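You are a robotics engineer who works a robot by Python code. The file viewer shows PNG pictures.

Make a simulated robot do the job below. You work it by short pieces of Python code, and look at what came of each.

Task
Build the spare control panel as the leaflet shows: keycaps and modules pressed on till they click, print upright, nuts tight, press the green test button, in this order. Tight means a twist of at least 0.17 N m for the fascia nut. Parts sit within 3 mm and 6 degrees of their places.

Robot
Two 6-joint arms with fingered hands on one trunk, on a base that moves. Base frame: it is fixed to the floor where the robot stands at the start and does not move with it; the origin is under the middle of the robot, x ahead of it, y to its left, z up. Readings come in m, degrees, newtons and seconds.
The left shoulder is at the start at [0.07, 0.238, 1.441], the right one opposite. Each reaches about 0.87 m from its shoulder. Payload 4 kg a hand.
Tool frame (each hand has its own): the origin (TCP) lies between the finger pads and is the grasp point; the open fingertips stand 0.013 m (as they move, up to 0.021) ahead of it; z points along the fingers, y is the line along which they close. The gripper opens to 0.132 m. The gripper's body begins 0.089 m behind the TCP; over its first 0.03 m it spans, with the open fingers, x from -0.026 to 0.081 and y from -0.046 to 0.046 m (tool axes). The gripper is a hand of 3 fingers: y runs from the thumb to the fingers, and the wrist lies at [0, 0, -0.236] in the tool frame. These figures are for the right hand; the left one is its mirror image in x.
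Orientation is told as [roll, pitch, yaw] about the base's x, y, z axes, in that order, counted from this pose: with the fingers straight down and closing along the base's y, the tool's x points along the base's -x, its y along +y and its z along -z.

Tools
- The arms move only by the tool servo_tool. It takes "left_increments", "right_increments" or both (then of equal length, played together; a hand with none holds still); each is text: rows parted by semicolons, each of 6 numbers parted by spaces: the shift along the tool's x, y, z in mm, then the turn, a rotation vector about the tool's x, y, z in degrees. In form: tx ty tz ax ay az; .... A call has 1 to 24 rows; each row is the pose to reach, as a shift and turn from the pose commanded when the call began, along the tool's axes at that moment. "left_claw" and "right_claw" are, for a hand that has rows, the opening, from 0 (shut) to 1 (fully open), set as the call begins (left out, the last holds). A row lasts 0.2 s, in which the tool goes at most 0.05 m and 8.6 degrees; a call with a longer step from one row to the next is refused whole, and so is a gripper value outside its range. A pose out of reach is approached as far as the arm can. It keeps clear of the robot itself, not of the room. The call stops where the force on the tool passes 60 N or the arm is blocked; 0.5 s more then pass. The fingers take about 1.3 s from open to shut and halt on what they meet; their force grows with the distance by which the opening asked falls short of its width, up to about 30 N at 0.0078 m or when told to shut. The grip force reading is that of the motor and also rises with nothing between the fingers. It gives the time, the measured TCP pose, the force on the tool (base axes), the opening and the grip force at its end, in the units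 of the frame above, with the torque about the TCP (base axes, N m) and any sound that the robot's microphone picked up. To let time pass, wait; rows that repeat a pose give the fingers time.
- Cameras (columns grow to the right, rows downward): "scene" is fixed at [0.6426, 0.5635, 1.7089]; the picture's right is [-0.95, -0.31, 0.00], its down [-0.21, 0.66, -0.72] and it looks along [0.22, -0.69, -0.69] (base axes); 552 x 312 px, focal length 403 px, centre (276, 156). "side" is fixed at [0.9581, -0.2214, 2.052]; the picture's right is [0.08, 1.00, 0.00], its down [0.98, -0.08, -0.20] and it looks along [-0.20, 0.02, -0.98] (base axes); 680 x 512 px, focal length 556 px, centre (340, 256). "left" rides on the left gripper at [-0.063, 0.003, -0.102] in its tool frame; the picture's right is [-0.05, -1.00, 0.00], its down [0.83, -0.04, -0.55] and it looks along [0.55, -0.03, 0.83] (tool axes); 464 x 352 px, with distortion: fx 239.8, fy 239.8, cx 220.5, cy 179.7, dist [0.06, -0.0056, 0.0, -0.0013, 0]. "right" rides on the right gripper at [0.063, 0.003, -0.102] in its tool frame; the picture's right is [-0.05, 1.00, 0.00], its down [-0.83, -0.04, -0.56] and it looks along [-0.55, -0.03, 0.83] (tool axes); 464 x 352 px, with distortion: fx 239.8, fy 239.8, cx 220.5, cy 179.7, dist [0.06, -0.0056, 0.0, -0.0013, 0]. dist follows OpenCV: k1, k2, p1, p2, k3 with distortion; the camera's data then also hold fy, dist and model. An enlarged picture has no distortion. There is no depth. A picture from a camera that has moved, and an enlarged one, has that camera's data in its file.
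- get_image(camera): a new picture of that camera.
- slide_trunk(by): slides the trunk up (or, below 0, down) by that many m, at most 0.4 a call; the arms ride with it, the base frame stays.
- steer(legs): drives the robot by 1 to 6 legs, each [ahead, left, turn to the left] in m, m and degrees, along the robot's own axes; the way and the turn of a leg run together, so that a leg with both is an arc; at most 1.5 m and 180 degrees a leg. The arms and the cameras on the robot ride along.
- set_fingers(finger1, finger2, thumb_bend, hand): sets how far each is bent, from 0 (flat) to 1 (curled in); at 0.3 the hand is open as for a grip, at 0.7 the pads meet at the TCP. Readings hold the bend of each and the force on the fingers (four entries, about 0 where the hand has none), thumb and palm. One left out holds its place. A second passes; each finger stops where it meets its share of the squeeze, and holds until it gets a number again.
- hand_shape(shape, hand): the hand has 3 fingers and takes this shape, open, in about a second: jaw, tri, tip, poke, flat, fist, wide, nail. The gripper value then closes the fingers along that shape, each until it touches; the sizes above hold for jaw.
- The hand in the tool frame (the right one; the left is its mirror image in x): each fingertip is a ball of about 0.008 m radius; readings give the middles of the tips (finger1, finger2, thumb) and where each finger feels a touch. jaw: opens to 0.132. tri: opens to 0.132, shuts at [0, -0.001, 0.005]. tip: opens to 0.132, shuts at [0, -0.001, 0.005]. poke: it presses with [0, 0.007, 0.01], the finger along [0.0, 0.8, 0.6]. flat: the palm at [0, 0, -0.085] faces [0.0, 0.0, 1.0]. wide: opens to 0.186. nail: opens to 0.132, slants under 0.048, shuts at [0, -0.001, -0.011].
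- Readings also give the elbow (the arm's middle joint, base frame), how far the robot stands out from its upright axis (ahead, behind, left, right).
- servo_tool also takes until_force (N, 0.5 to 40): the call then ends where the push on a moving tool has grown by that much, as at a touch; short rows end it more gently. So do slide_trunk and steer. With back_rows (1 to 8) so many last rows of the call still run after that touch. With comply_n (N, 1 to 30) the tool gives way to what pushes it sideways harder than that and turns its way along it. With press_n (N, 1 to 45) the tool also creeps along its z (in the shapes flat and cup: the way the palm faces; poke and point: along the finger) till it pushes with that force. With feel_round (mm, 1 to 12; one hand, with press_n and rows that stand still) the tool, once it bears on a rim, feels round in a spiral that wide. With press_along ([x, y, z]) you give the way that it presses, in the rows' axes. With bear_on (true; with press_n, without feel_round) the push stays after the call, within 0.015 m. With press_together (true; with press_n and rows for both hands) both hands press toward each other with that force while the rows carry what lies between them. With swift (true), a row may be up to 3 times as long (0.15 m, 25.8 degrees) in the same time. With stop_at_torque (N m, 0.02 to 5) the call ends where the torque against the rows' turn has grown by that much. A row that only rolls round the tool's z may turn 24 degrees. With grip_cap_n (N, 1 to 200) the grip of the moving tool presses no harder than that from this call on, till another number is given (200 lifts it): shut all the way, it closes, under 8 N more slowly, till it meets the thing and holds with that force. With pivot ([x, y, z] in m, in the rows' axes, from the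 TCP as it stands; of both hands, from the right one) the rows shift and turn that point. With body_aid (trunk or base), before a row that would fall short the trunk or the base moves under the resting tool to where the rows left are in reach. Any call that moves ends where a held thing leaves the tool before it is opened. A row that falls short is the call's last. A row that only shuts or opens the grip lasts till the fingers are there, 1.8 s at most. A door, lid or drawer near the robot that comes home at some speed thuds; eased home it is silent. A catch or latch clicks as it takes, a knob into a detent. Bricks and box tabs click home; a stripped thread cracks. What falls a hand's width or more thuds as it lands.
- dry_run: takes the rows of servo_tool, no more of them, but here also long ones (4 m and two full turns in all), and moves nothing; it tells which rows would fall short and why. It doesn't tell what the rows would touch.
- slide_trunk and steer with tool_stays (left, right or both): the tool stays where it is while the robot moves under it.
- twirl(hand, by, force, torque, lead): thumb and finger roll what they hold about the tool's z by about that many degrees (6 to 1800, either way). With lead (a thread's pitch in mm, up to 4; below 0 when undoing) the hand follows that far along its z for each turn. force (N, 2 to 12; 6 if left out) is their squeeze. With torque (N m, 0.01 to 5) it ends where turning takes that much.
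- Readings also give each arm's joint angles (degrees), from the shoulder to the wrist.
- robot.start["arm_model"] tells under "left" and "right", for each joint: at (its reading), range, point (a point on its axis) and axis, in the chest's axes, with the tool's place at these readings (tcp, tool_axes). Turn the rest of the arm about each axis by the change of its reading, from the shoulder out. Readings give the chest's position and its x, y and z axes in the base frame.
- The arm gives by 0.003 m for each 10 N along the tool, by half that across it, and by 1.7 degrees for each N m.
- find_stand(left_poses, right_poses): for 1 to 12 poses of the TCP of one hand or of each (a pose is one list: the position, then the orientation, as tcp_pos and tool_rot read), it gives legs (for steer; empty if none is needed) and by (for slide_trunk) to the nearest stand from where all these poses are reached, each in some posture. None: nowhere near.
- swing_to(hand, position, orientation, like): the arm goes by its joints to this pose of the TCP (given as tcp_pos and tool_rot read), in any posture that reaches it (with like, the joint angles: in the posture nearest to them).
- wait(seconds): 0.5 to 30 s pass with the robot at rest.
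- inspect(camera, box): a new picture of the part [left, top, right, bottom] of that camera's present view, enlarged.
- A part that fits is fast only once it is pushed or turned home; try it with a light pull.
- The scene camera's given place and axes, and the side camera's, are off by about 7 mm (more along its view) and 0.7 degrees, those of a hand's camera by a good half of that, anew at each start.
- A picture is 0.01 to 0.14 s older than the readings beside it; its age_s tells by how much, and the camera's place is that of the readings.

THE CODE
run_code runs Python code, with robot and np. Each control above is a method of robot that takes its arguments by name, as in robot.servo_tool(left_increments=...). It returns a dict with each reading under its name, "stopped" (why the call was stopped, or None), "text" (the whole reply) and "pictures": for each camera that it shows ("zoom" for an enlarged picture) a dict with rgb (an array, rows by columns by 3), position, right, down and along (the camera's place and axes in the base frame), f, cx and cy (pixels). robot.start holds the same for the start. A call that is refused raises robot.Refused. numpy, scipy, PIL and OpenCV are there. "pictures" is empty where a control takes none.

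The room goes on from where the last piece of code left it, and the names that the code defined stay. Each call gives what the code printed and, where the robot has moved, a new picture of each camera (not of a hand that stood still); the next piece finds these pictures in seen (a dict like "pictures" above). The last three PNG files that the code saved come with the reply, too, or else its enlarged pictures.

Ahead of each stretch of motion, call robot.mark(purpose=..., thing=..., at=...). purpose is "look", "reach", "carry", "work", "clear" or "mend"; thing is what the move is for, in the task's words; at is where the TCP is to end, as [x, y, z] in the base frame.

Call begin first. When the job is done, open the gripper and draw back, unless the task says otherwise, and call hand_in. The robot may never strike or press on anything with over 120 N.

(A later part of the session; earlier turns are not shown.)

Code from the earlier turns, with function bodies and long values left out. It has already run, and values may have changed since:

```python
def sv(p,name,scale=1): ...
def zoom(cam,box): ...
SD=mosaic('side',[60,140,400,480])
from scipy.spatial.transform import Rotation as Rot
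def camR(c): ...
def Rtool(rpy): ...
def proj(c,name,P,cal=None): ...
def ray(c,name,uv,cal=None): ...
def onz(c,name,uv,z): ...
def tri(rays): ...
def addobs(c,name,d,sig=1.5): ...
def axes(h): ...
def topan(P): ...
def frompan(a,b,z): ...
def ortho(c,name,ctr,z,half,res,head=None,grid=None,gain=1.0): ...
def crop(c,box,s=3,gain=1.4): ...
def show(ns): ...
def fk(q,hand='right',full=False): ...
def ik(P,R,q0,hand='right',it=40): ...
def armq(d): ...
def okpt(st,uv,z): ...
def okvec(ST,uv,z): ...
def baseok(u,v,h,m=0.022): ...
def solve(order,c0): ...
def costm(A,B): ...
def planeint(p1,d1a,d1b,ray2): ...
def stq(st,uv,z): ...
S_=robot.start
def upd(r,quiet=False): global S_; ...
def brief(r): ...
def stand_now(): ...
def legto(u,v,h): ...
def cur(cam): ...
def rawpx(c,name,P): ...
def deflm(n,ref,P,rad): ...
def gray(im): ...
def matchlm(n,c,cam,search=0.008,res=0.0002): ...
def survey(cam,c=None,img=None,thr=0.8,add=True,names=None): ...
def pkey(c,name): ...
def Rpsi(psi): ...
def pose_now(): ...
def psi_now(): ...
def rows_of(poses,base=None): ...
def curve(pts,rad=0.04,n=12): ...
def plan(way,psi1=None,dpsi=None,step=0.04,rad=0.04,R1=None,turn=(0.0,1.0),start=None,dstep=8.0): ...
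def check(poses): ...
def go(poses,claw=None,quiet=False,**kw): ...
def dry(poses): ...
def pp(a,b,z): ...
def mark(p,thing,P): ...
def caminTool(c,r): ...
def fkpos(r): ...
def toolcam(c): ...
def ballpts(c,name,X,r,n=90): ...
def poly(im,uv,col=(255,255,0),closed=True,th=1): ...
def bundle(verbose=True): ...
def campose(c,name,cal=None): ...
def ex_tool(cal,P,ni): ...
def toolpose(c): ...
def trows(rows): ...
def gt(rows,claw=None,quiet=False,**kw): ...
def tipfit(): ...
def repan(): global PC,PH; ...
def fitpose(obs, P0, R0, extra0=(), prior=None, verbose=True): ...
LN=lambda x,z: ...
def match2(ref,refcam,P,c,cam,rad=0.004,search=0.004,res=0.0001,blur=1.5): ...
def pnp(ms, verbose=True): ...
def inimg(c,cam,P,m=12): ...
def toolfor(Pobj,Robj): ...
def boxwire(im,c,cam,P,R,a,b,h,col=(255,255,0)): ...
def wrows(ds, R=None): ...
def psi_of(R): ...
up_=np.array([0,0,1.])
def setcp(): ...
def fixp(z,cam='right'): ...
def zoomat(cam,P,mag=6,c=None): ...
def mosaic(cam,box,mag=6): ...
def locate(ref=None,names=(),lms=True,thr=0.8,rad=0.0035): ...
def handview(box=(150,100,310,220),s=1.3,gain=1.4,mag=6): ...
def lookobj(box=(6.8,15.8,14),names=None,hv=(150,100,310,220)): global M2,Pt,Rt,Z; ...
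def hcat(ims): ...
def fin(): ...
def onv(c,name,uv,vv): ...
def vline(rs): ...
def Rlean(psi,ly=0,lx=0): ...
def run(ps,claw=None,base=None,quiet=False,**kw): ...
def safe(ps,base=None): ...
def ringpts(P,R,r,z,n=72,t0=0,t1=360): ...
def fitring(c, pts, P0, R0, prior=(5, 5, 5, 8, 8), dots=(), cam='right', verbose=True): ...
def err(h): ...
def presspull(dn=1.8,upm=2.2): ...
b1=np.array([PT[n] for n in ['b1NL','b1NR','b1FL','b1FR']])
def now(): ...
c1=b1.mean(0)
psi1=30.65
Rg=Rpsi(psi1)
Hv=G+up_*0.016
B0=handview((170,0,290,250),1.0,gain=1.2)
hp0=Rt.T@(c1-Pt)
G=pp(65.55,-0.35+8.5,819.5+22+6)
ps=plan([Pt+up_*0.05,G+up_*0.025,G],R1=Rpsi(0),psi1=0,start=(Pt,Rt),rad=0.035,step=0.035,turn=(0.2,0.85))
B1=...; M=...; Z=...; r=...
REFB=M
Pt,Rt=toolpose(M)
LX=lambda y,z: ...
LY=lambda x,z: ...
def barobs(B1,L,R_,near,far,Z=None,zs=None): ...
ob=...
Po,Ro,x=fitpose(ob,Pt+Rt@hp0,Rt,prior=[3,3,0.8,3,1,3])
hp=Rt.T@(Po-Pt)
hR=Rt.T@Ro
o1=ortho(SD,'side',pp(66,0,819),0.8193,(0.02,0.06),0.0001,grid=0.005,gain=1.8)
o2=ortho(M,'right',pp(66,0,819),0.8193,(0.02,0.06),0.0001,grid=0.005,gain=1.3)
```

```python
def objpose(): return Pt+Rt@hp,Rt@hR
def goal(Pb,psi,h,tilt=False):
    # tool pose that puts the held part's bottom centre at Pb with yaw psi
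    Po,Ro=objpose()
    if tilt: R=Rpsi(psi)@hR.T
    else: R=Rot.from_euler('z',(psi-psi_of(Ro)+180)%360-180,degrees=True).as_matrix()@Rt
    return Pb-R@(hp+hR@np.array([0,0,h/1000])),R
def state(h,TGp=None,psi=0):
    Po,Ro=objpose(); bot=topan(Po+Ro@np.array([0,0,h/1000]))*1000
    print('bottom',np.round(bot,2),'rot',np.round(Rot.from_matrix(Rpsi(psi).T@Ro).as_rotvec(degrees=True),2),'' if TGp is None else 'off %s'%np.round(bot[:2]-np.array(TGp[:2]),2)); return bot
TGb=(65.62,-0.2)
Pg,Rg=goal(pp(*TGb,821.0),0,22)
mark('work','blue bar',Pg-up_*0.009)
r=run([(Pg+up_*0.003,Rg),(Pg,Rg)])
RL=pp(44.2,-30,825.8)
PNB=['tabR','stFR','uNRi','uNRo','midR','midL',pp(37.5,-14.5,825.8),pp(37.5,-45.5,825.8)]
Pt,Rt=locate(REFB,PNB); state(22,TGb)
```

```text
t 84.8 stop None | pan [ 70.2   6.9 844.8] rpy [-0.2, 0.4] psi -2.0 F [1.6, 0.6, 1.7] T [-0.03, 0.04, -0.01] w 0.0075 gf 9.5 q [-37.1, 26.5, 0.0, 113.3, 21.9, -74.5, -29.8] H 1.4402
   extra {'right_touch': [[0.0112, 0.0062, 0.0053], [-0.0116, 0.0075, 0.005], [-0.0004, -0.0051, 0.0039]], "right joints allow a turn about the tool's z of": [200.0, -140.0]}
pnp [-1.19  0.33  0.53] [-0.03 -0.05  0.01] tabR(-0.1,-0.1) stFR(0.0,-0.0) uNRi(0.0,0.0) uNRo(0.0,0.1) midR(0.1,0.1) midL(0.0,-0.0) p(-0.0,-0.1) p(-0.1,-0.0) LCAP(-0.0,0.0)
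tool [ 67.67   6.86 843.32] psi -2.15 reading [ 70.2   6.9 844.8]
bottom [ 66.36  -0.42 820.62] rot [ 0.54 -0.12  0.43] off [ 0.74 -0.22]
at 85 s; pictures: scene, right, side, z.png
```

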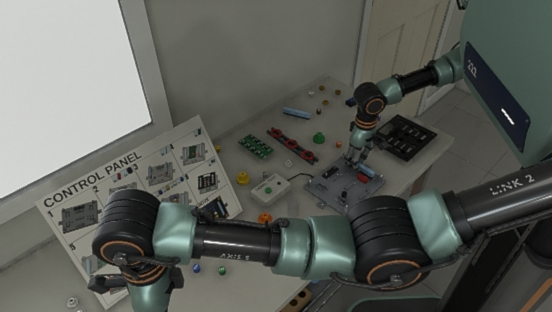

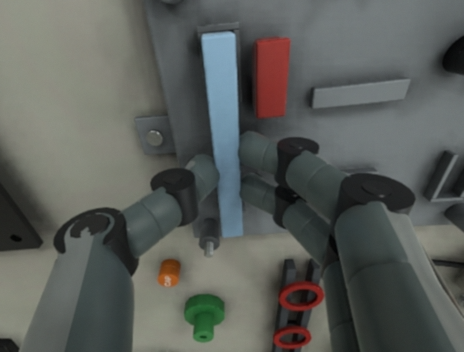

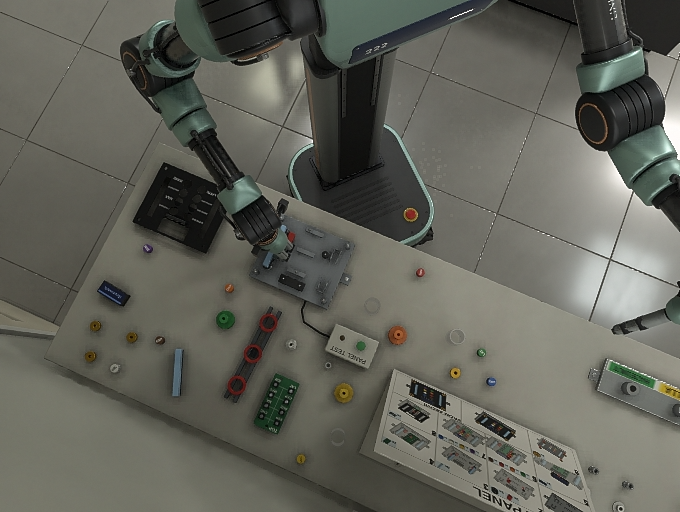

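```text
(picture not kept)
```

```python
def insert(TGp,psi,h,depth,F=5,gain=0.85,step=1.0,hold=1):
    Po,Ro=objpose(); z0=(Po+Ro@np.array([0,0,h/1000]))[2]
    Pg,Rg=goal(pp(TGp[0],TGp[1],z0*1000),psi,h); Pg=Pt+(Pg-Pt)*gain; Rg=Rt@Rot.from_rotvec(Rot.from_matrix(Rt.T@Rg).as_rotvec()*gain).as_matrix()
    ps=[(Pg,Rg)]*(1+hold)+[(Pg-up_*z/1000,Rg) for z in np.arange(step,depth+0.01,step)]
    return run(ps,until_force=F)
r=insert(TGb,0,22,13); print(r['right_finger forces'])
Pt,Rt=locate(REFB,PNB); state(22,TGb)
B2_=handview((170,0,290,250),0.7,gain=1.2); Z=zoomat('scene',pp(66,0,835)); Z=crop(Z,(130,40,430,280),4,1.4); sv(hcat([B2_['rgb'],Z['rgb']]),'a.png')
```

```text
t 86.5 stop stopped in row 6 (right hand): the force on the tool changed by as much as was asked; the commanded pose now lies on the row's line, as far along as the tool got | pan [ 68.2   8.1 842.7] rpy [0.1, 0.1] psi -1.7 F [-0.8, 0.1, 1.8] T [-0.02, 0.01, 0.0] w 0.0084 gf 10.4 q [-37.1, 26.5, 0.0, 113.3, 21.8, -74.0, -30.3] H 1.4401
   extra {'right_touch': [[0.0113, 0.0077, 0.0053], [-0.0123, 0.0083, 0.0044], [0.0001, -0.0054, 0.0043]], "right joints allow a turn about the tool's z of": [200.0, -140.0], 'stopped in row 6 (right hand)': "the force on the tool changed by as much as was asked; the commanded pose now lies on the row's line, as far along as the tool got"}
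[5.4, 5.0, 0.0, 0.0, 10.5, 0.0]
pnp [-0.06  0.53  0.5 ] [-0.06  0.01 -0.05] tabR(-0.0,-0.1) stFR(0.0,-0.0) uNRi(0.0,0.0) uNRo(0.0,0.1) midR(0.1,0.0) midL(-0.0,-0.0) p(-0.0,-0.1) p(-0.1,0.0) LCAP(-0.0,0.1)
tool [ 66.45   7.62 842.7 ] psi -1.65 reading [ 68.2   8.1 842.7]
bottom [ 65.1    0.42 819.98] rot [ 0.28 -0.37 -0.07] off [-0.52  0.62]
at 87 s; pictures: scene, side, z.png, a.png
```

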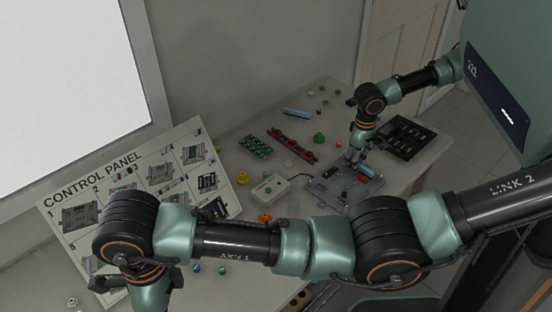

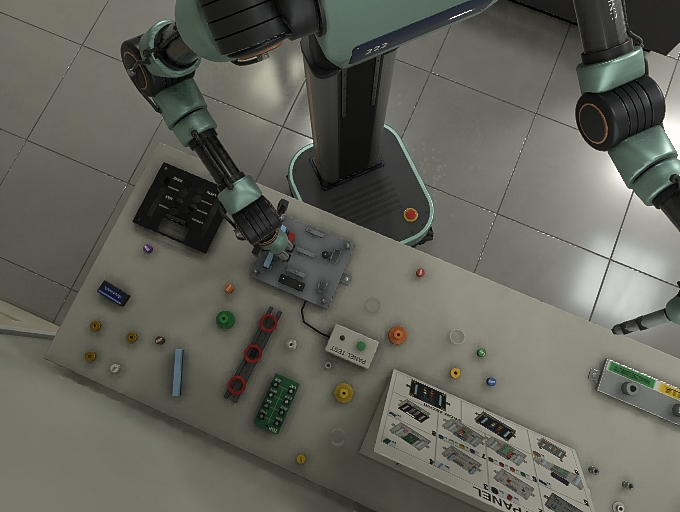

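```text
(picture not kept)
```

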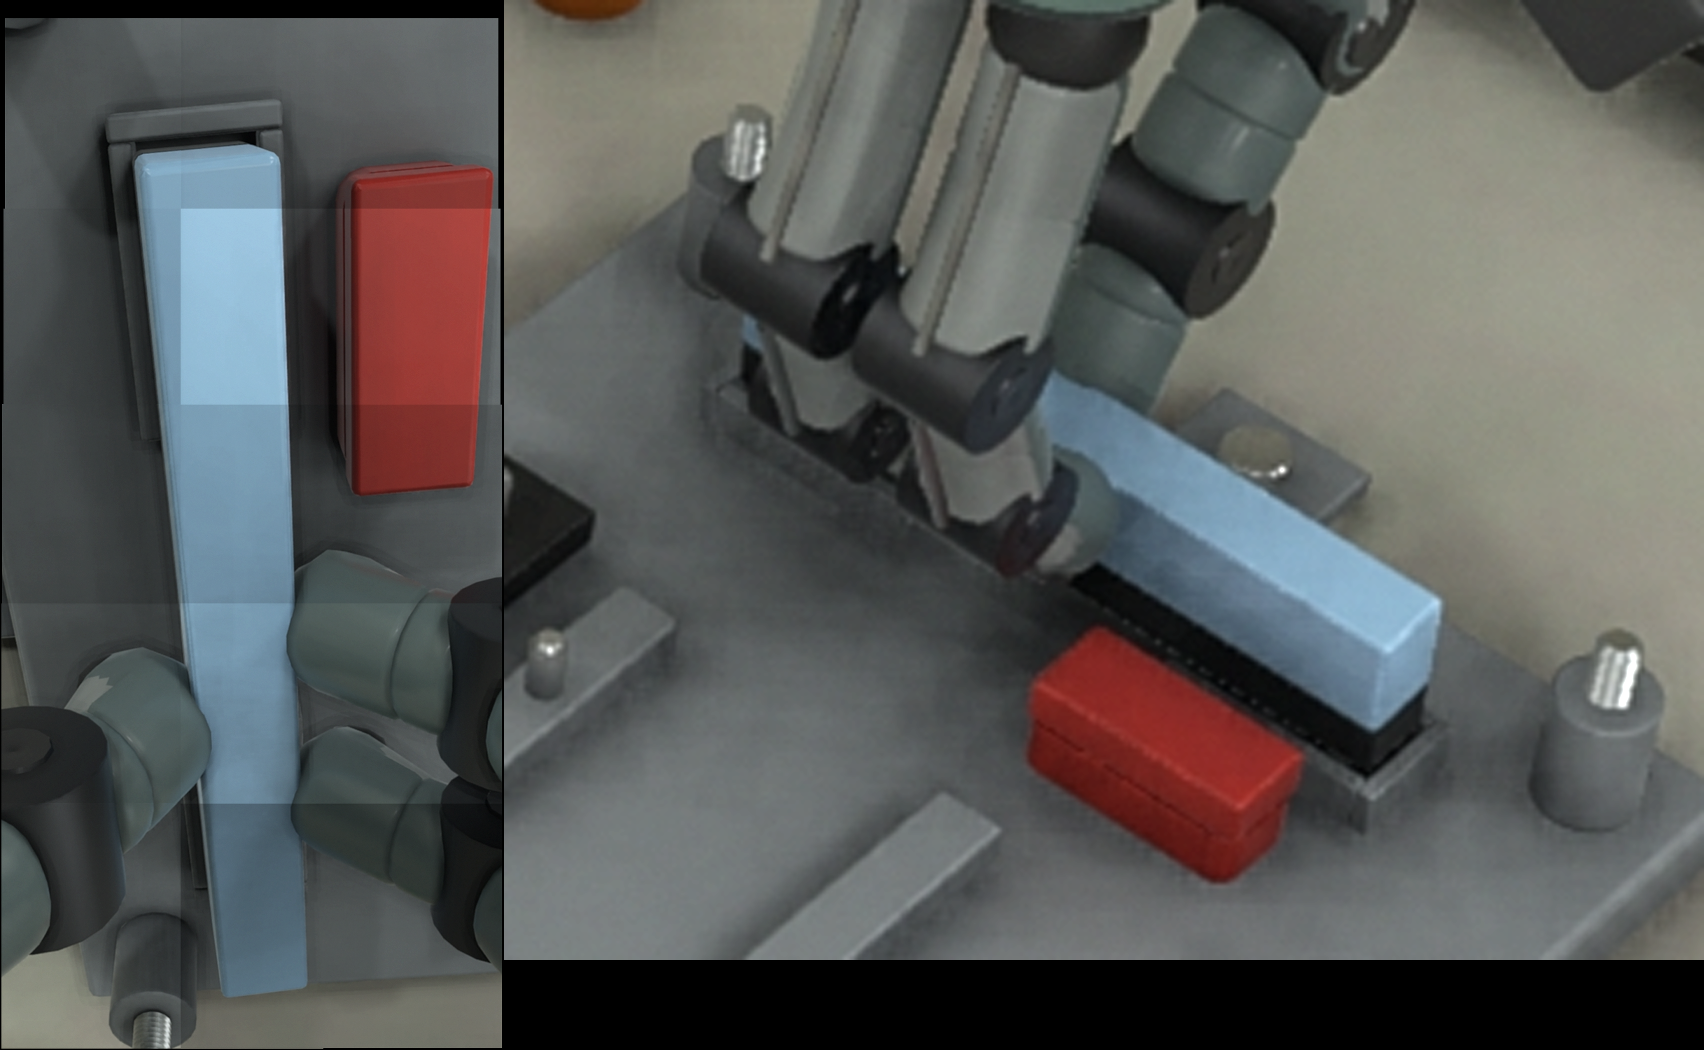

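```python
r=gt(wrows([(0.5,-0.6,0.6),(0.5,-0.6,0.6)]+[(0.5,-0.6,-z) for z in np.arange(0.5,12.6,1.0)],Rt),until_force=5); print(r['right_finger forces'])
Pt,Rt=locate(REFB,PNB); state(22,TGb)
```

```text
t 88.2 stop stopped in row 6 (right hand): the force on the tool changed by as much as was asked; the commanded pose now lies on the row's line, as far along as the tool got | pan [ 69.1   8.2 843.6] rpy [0.1, 0.1] psi -1.7 F [0.1, 0.0, 1.6] T [0.0, 0.03, -0.02] w 0.0073 gf 10.1 q [-37.3, 26.7, 0.0, 113.3, 21.9, -74.0, -30.2] H 1.4401
   extra {'right_touch': [[0.0107, 0.0072, 0.0049], [-0.0121, 0.0071, 0.0045], [0.0001, -0.0051, 0.0039]], "right joints allow a turn about the tool's z of": [200.0, -140.0], 'stopped in row 6 (right hand)': "the force on the tool changed by as much as was asked; the commanded pose now lies on the row's line, as far along as the tool got"}
[5.3, 4.4, 0.0, 0.0, 9.8, 0.0]
pnp [ 0.6  -0.04  0.26] [-0.08 -0.02 -0.06] tabR(-0.1,-0.1) stFR(0.0,0.0) uNRi(0.0,0.0) uNRo(0.1,0.1) midR(0.1,0.0) midL(-0.1,-0.0) p(-0.0,-0.1) p(-0.1,-0.0) LCAP(0.0,0.1)
tool [ 67.51   7.62 843.18] psi -1.65 reading [ 69.1   8.2 843.6]
bottom [ 66.17   0.43 820.46] rot [ 0.3  -0.37 -0.07] off [0.55 0.63]
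at 88 s; pictures: scene, side, z.png
```

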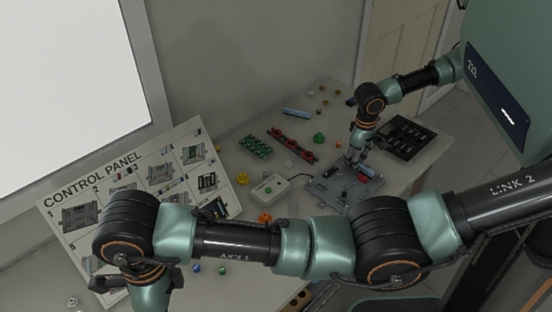

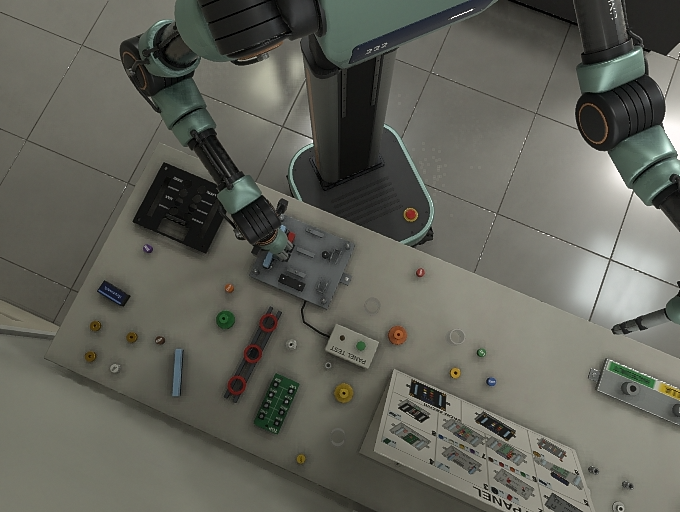

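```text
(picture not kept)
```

```python
r=gt(wrows([(-0.18*k,-0.24*k,0) for k in range(1,6)]+[(-0.9,-1.2,0)]*3,Rt),press_n=4); print(r['right_finger forces'])
Pt,Rt=locate(REFB,PNB); state(22,TGb)
B2_=handview((170,0,290,250),0.7,gain=1.2); Z=zoomat('scene',pp(66,0,835)); Z=crop(Z,(130,40,430,280),4,1.4); sv(hcat([B2_['rgb'],Z['rgb']]),'a.png')
```

```text
t 90.1 stop None | pan [ 68.4   6.7 843.5] rpy [0.1, 0.0] psi -1.7 F [1.1, 0.0, 3.8] T [-0.02, 0.08, 0.01] w 0.0073 gf 10.1 q [-37.3, 26.3, 0.0, 113.4, 21.6, -74.0, -30.3] H 1.4401
   extra {'left_mean force': [-0.11, -0.13, 0.41], 'right_mean force': [1.67, -1.19, 4.63], 'right_touch': [[0.0114, 0.0074, 0.005], [-0.012, 0.007, 0.0039], [0.0006, -0.0042, 0.0049]], "right joints allow a turn about the tool's z of": [200.0, -140.0]}
[5.4, 4.7, 0.0, 0.0, 10.0, 0.1]
pnp [ 0.75 -0.29  0.19] [-0.06  0.01 -0.05] tabR(0.0,-0.0) stFR(0.1,0.0) uNRi(0.0,0.0) uNRo(0.0,0.1) midR(0.1,0.0) midL(-0.0,-0.0) p(-0.0,-0.1) p(-0.1,-0.0) LCAP(-0.0,0.1)
tool [ 66.82   6.74 842.9 ] psi -1.62 reading [ 68.4   6.7 843.5]
bottom [ 65.48  -0.42 820.17] rot [ 0.29 -0.46 -0.09] off [-0.14 -0.22]
at 90 s; pictures: scene, side, z.png, a.png
```

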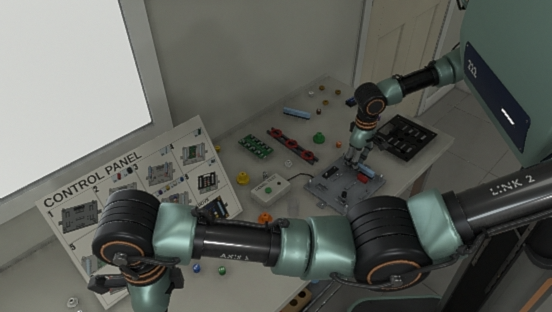

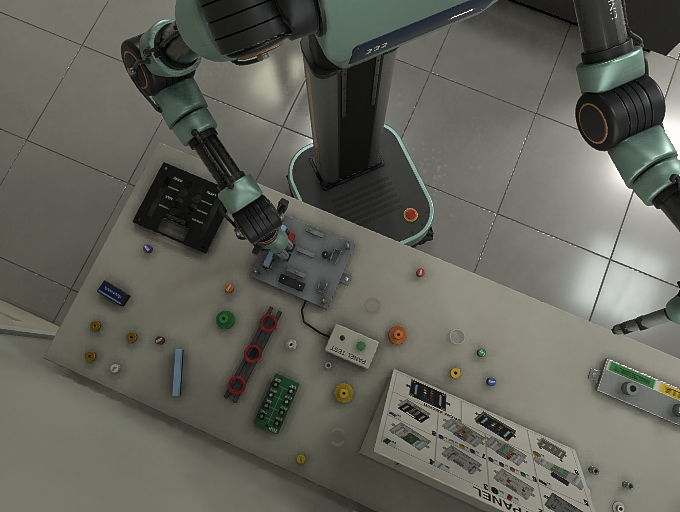

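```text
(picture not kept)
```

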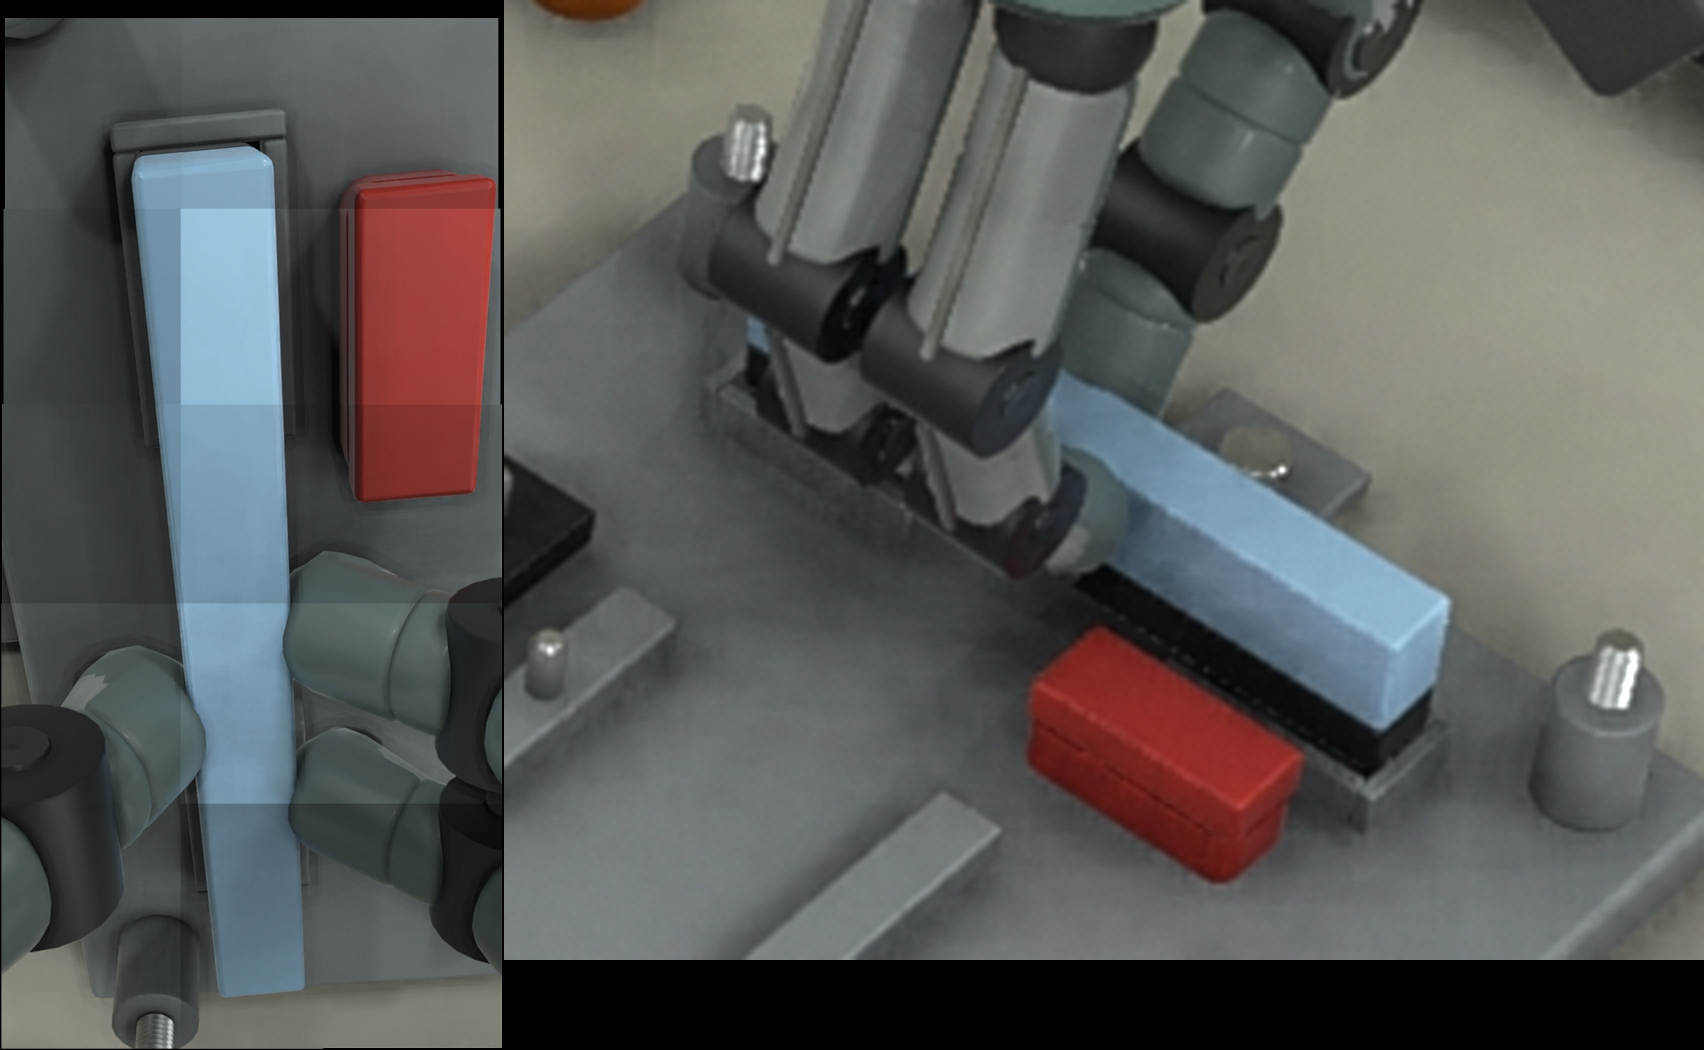

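```python
B1=handview((170,0,290,250),1.0,gain=1.2)
Zr=handview((185,12,262,70),3.0,gain=1.6); sv(Zr,'a.png')
Z=zoomat('scene',pp(66,-45,825)); Z=crop(Z,(220,100,340,210),9,2.2); sv(Z,'b.png')
Y=zoomat('side',pp(66,30,825)); Y=crop(Y,(240,150,440,350),5,1.5); sv(Y,'c.png')
```

```text
at 90 s; pictures: a.png, b.png, c.png
```

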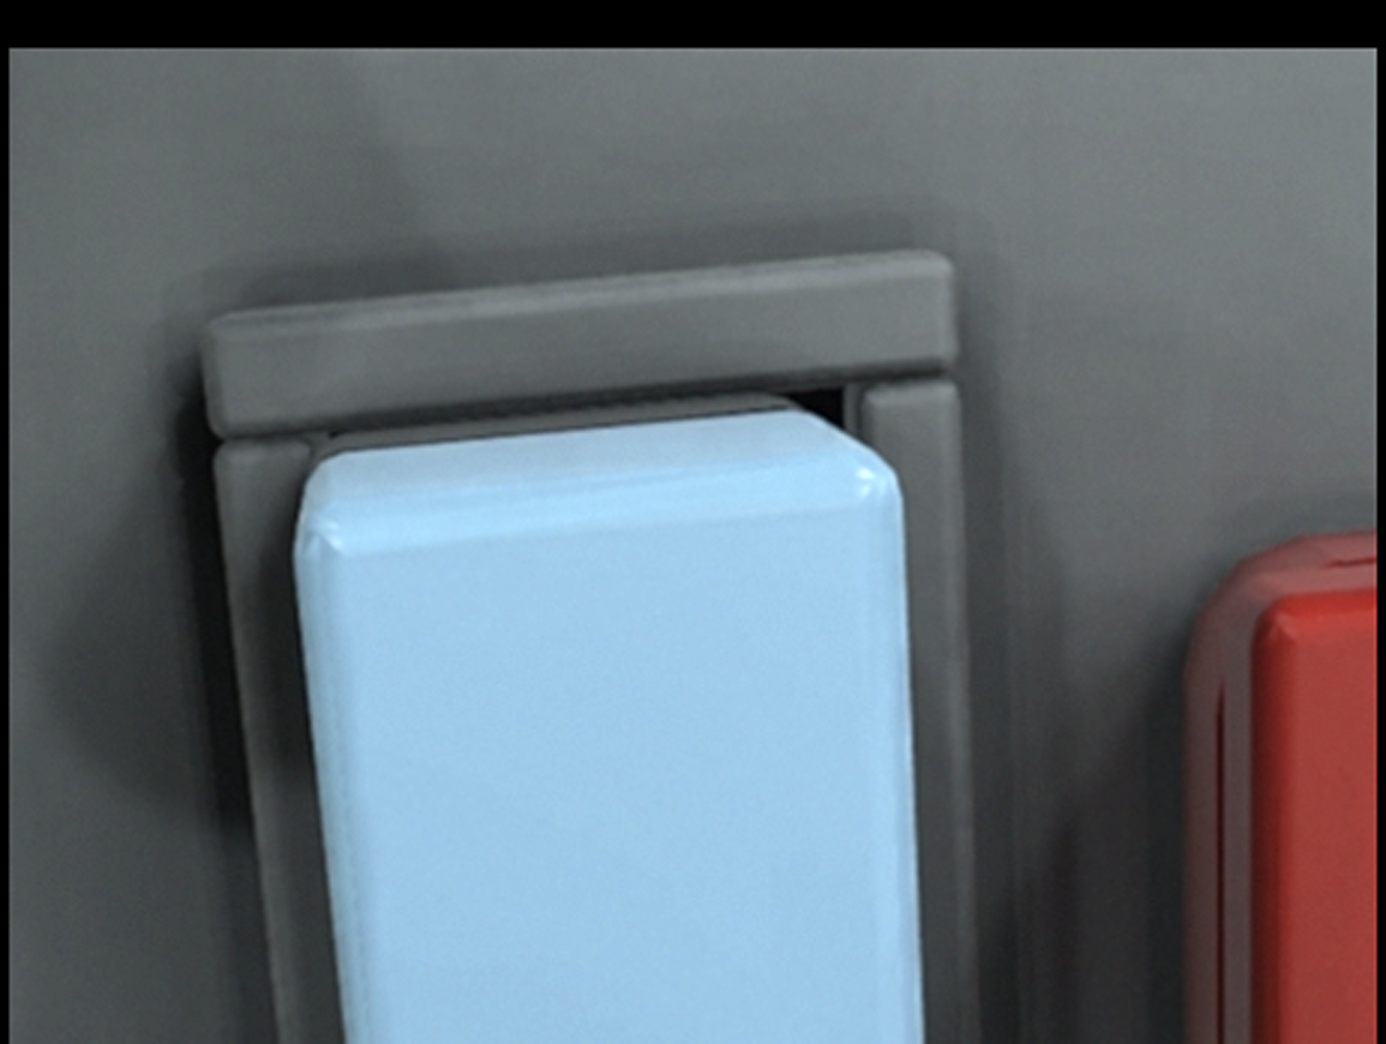

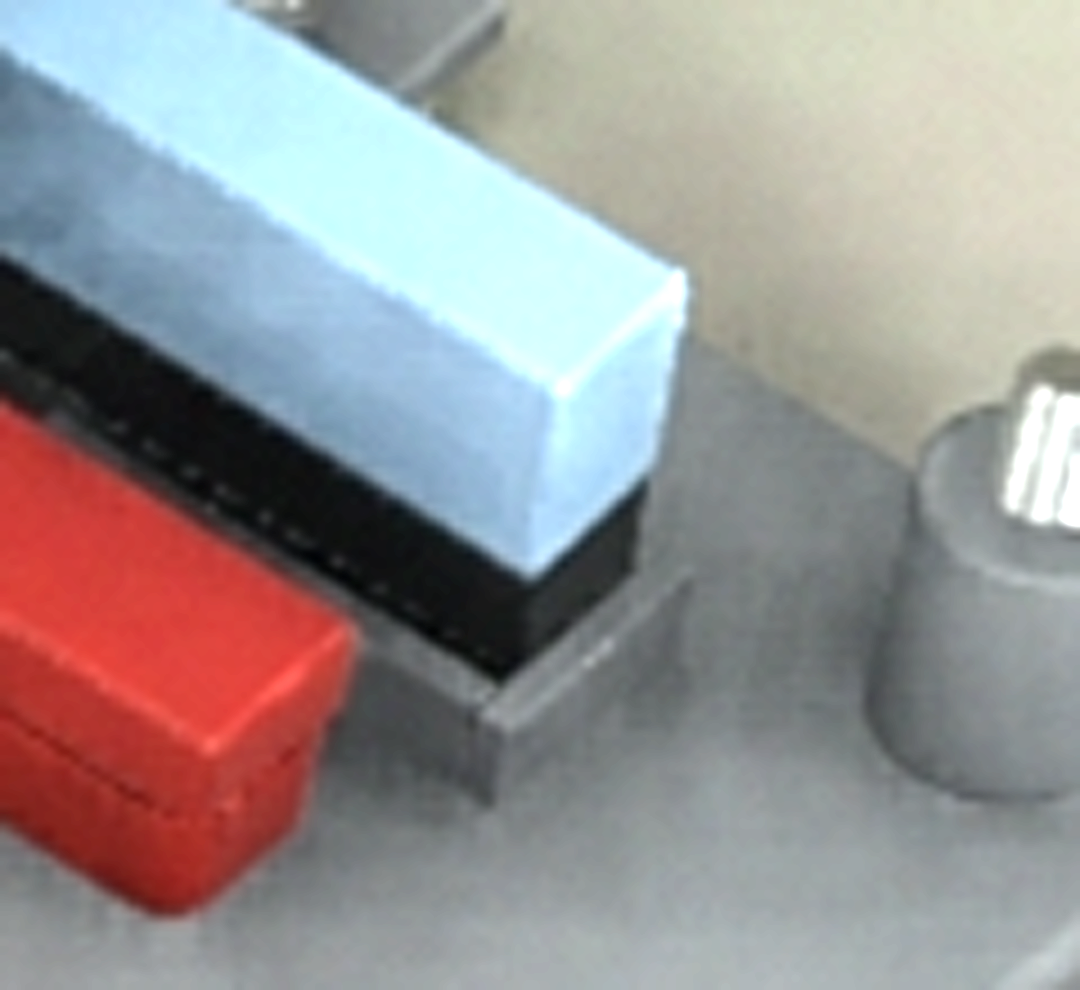

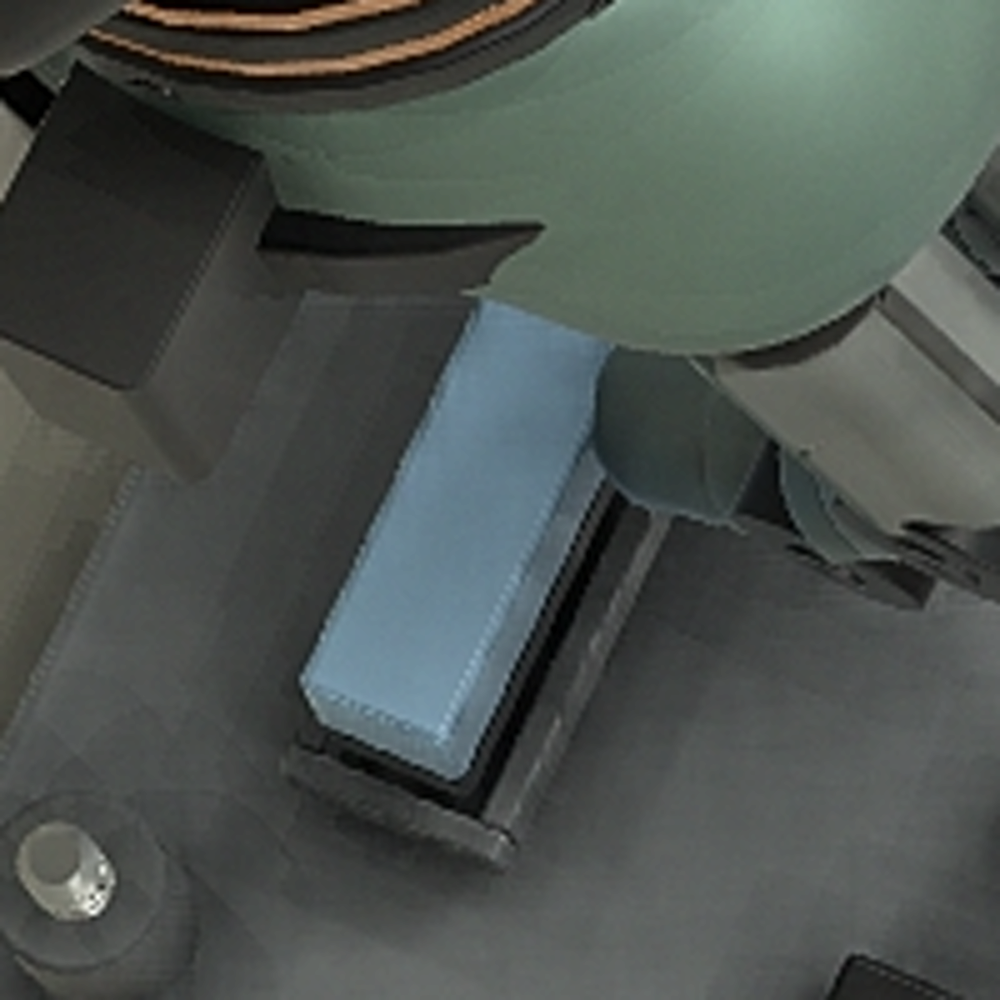

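```python
import inspect as _ins
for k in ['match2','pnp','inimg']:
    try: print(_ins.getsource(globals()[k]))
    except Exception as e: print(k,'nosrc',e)
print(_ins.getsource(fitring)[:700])
print({k:v for k,v in S_.items() if k.startswith('right') or k.startswith('robot')})
c=setcp(); sv(c,'a.png',2)
sv(cur('side'),'b.png',1.5); fin()
```

```text
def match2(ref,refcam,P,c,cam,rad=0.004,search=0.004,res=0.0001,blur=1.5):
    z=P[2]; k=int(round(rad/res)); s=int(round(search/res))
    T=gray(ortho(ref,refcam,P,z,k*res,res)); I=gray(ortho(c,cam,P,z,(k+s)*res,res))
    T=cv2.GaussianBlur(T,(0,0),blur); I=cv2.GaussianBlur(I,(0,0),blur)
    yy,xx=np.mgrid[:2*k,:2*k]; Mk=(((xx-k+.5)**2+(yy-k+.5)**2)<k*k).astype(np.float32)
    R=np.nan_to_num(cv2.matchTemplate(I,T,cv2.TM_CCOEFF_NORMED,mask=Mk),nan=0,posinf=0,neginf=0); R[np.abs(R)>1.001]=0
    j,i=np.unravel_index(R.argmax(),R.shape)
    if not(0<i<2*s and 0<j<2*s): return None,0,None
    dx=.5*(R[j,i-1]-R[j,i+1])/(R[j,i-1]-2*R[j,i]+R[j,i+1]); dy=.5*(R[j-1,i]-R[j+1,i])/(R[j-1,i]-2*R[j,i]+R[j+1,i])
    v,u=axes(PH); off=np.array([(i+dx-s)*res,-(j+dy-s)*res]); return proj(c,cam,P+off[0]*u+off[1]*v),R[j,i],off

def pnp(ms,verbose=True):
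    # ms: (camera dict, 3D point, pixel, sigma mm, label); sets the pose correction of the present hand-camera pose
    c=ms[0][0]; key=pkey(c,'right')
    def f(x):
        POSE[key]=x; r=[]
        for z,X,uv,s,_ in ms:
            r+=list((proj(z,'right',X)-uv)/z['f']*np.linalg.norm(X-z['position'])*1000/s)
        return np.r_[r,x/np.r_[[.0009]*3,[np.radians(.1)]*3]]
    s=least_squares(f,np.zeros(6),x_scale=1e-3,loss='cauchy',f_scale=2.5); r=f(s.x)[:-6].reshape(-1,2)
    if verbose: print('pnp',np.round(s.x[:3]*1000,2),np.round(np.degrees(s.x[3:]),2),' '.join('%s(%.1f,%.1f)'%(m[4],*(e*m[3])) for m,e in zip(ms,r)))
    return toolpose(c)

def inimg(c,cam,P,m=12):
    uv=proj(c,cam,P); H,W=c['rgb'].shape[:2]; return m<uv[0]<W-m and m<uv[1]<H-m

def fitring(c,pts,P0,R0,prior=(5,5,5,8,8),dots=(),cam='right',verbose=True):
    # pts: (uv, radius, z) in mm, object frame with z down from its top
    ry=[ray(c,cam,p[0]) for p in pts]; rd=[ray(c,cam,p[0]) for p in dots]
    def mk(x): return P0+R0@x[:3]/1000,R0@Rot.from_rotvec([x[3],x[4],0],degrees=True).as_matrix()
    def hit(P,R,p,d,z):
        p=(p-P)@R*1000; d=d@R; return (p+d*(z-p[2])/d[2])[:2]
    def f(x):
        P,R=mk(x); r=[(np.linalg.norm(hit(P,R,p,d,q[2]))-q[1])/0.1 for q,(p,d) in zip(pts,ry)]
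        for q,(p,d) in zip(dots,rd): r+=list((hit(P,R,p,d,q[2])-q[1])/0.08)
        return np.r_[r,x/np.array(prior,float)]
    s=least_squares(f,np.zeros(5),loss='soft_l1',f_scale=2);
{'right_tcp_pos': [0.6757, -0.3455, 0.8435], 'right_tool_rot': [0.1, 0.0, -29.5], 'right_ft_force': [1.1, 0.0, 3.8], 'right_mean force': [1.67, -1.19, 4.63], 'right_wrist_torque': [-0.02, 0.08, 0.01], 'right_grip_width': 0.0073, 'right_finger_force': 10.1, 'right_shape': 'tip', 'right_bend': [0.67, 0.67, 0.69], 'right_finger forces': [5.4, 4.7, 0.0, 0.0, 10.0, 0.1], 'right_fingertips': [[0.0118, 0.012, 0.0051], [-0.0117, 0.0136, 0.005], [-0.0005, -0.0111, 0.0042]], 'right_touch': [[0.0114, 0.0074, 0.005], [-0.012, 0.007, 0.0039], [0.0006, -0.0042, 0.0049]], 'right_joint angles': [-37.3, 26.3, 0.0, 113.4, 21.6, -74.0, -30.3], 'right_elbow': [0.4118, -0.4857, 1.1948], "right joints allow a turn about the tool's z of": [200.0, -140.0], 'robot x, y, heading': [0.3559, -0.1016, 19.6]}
at 90 s; pictures: a.png, b.png, z.png
```

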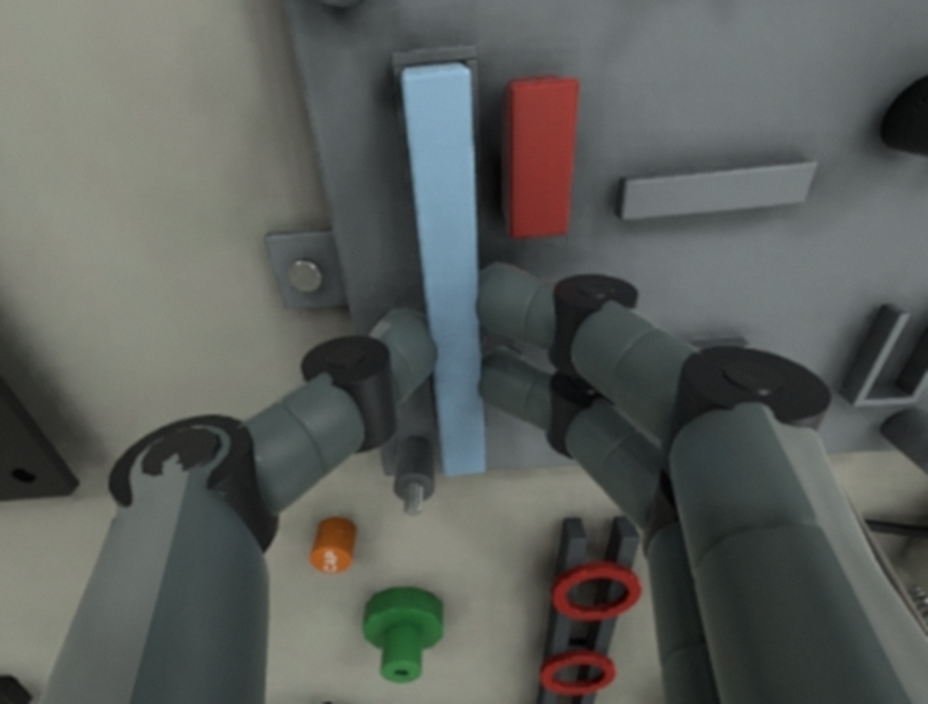

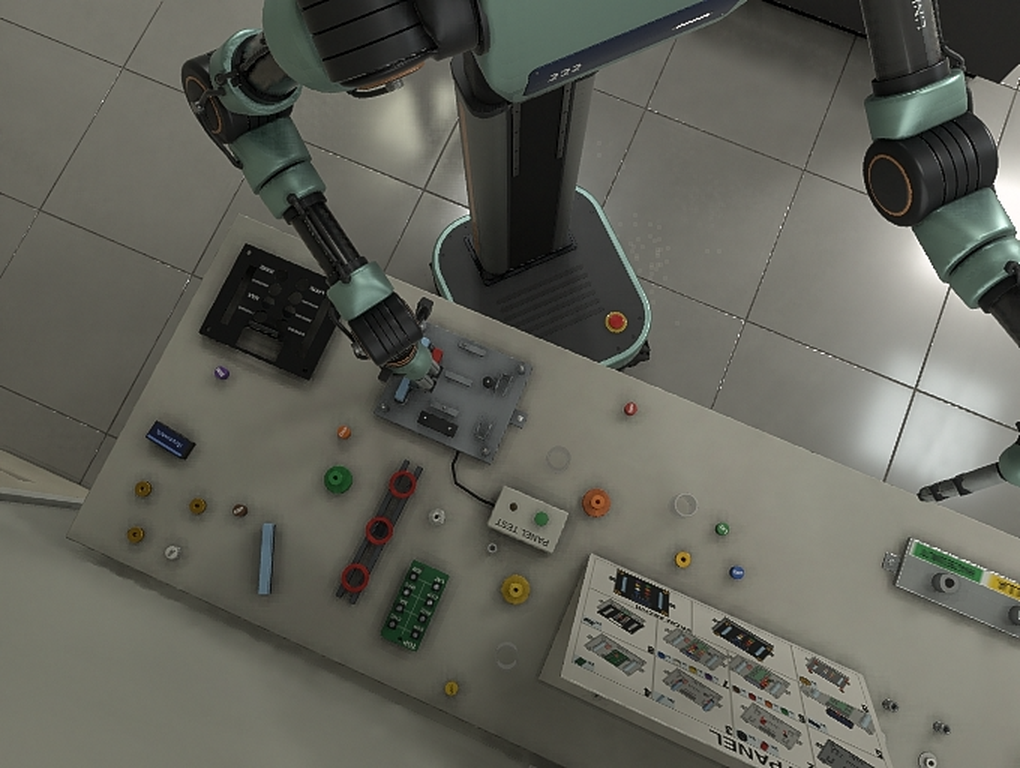

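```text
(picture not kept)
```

```python
mark('mend','light-blue bar',pp(66.0,6.8,844.5))
r=gt(wrows([(0,0,2.0),(0,0,2.0),(-0.8,0.1,2.0),(-0.8,0.1,2.0),(-0.8,0.1,2.0)]))
locate(REFB,PNB)
a=handview((185,15,255,70),s=2,gain=1.6); b=handview((195,190,265,250),s=2,gain=1.6)
sv(hcat([a['rgb'],b['rgb']]),'a.png'); fin()
state(22,TGb,0)
```

```text
t 91.3 stop None | pan [ 66.9   7.1 844.6] rpy [0.1, 0.1] psi -1.7 F [0.6, -0.9, 0.4] T [0.0, 0.0, 0.04] w 0.0073 gf 10.2 q [-37.3, 26.4, 0.0, 113.7, 21.6, -74.2, -30.2] H 1.4401
   extra {'left_mean force': [0.2, -0.3, 0.03], 'right_mean force': [0.46, -0.14, -0.38], 'right_touch': [[0.0115, 0.0063, 0.0052], [-0.0111, 0.007, 0.0052], [-0.0003, -0.004, 0.0043]], "right joints allow a turn about the tool's z of": [200.0, -140.0]}
pnp [ 0.55 -0.7  -0.76] [-0.02 -0.03  0.04] tabR(-0.0,-0.1) stFR(0.0,0.0) uNRi(0.1,0.0) uNRo(0.0,0.0) midR(0.0,0.0) midL(0.0,-0.0) p(-0.0,-0.1) p(-0.1,-0.0) LCAP(-0.0,0.1)
tool [ 66.18   6.5  844.09] psi -1.63 reading [ 66.9   7.1 844.6]
bottom [ 65.48  -0.42 820.17] rot [ 0.29 -0.46 -0.09] off [-0.14 -0.22]
at 91 s; pictures: scene, side, a.png, z.png
```

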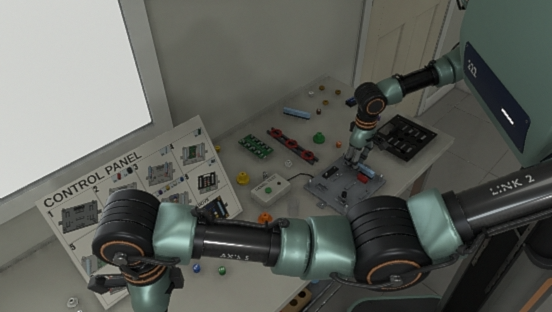

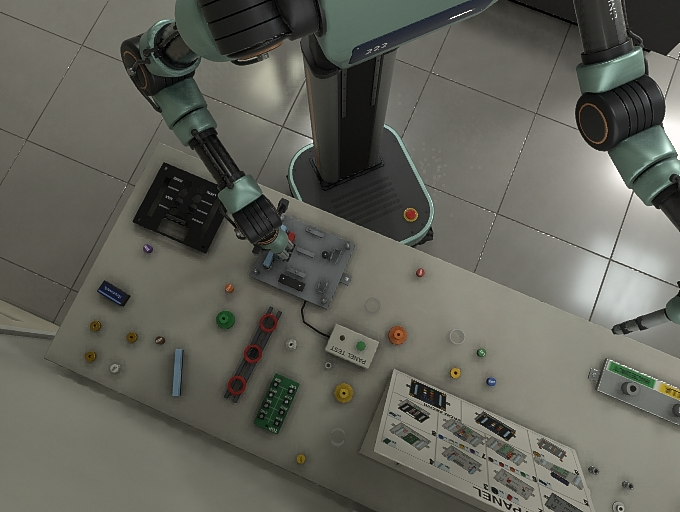

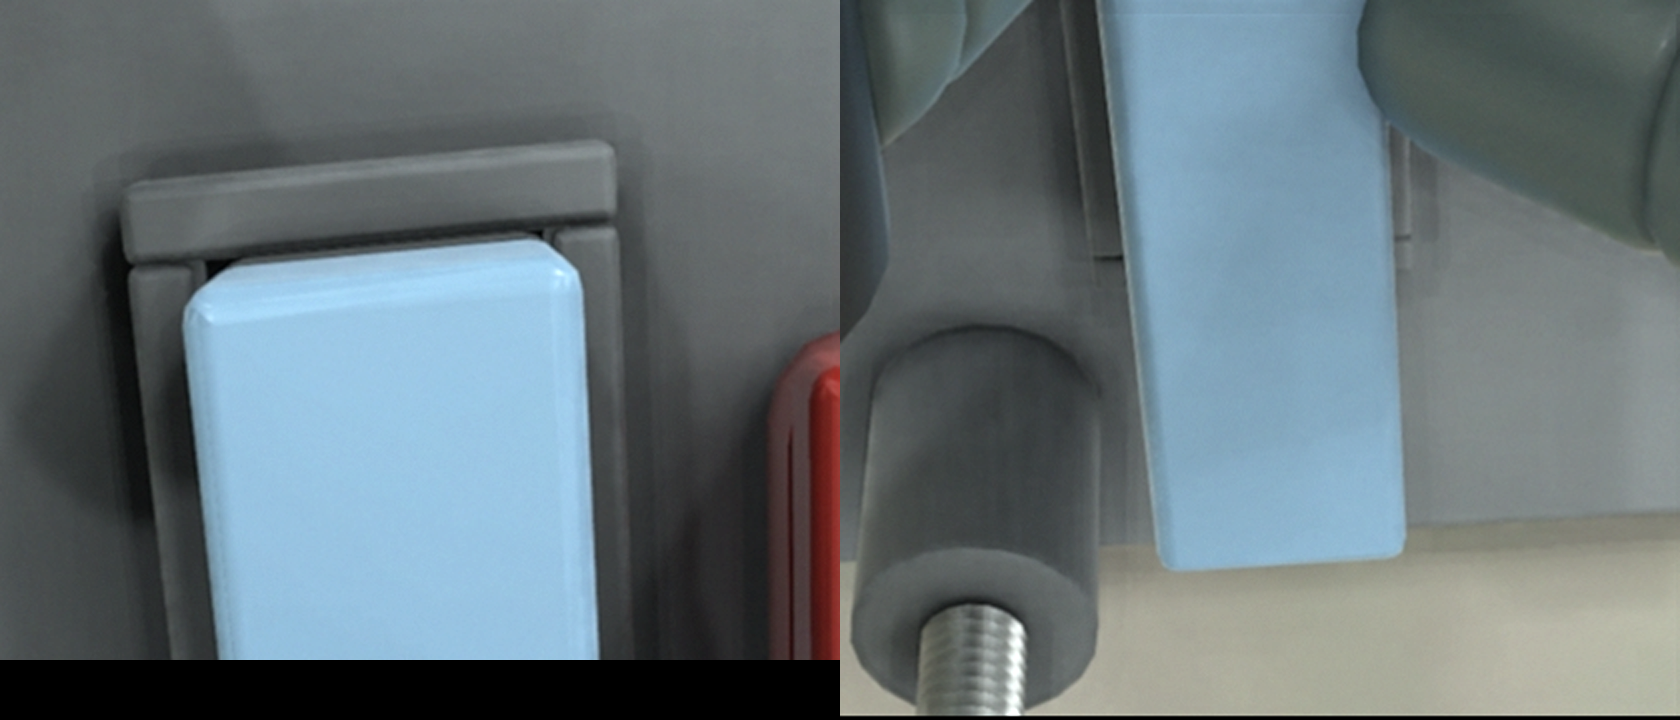

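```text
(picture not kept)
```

```python
mark('carry','light-blue bar',pp(66.2,6.5,835.5))
r=gt(wrows([(0,0.05,-z) for z in np.arange(1,10.6,1.0)]),until_force=5)
locate(REFB,PNB)
a=handview((185,15,255,70),s=2,gain=1.6); b=handview((195,190,265,250),s=2,gain=1.6)
sv(hcat([a['rgb'],b['rgb']]),'a.png'); fin()
state(22,TGb,0)
```

```text
t 92.6 stop stopped in row 4 (right hand): the force on the tool changed by as much as was asked; the commanded pose now lies on the row's line, as far along as the tool got | pan [ 68.6   5.3 844.4] rpy [0.2, 0.1] psi -1.7 F [0.1, 0.8, -0.1] T [-0.01, -0.03, -0.03] w 0.0078 gf 9.5 q [-37.2, 26.1, 0.0, 113.4, 21.4, -74.1, -30.4] H 1.4401
   extra {'right_touch': [[0.0111, 0.0073, 0.0049], [-0.0118, 0.007, 0.0036], [0.0003, -0.0051, 0.0043]], "right joints allow a turn about the tool's z of": [200.0, -140.0], 'stopped in row 4 (right hand)': "the force on the tool changed by as much as was asked; the commanded pose now lies on the row's line, as far along as the tool got"}
pnp [-0.7   1.42 -0.69] [-0.05 -0.03 -0.02] tabR(-0.2,-0.2) stFR(0.1,0.0) uNRi(0.2,0.1) uNRo(-0.0,0.1) midR(0.0,0.0) midL(0.0,-0.0) p(-0.0,-0.1) p(-0.1,-0.0) LCAP(0.0,0.1)
tool [ 65.82   6.24 842.76] psi -1.65 reading [ 68.6   5.3 844.4]
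bottom [ 65.48  -0.42 820.17] rot [ 0.29 -0.46 -0.09] off [-0.14 -0.22]
at 93 s; pictures: scene, side, a.png, z.png
```

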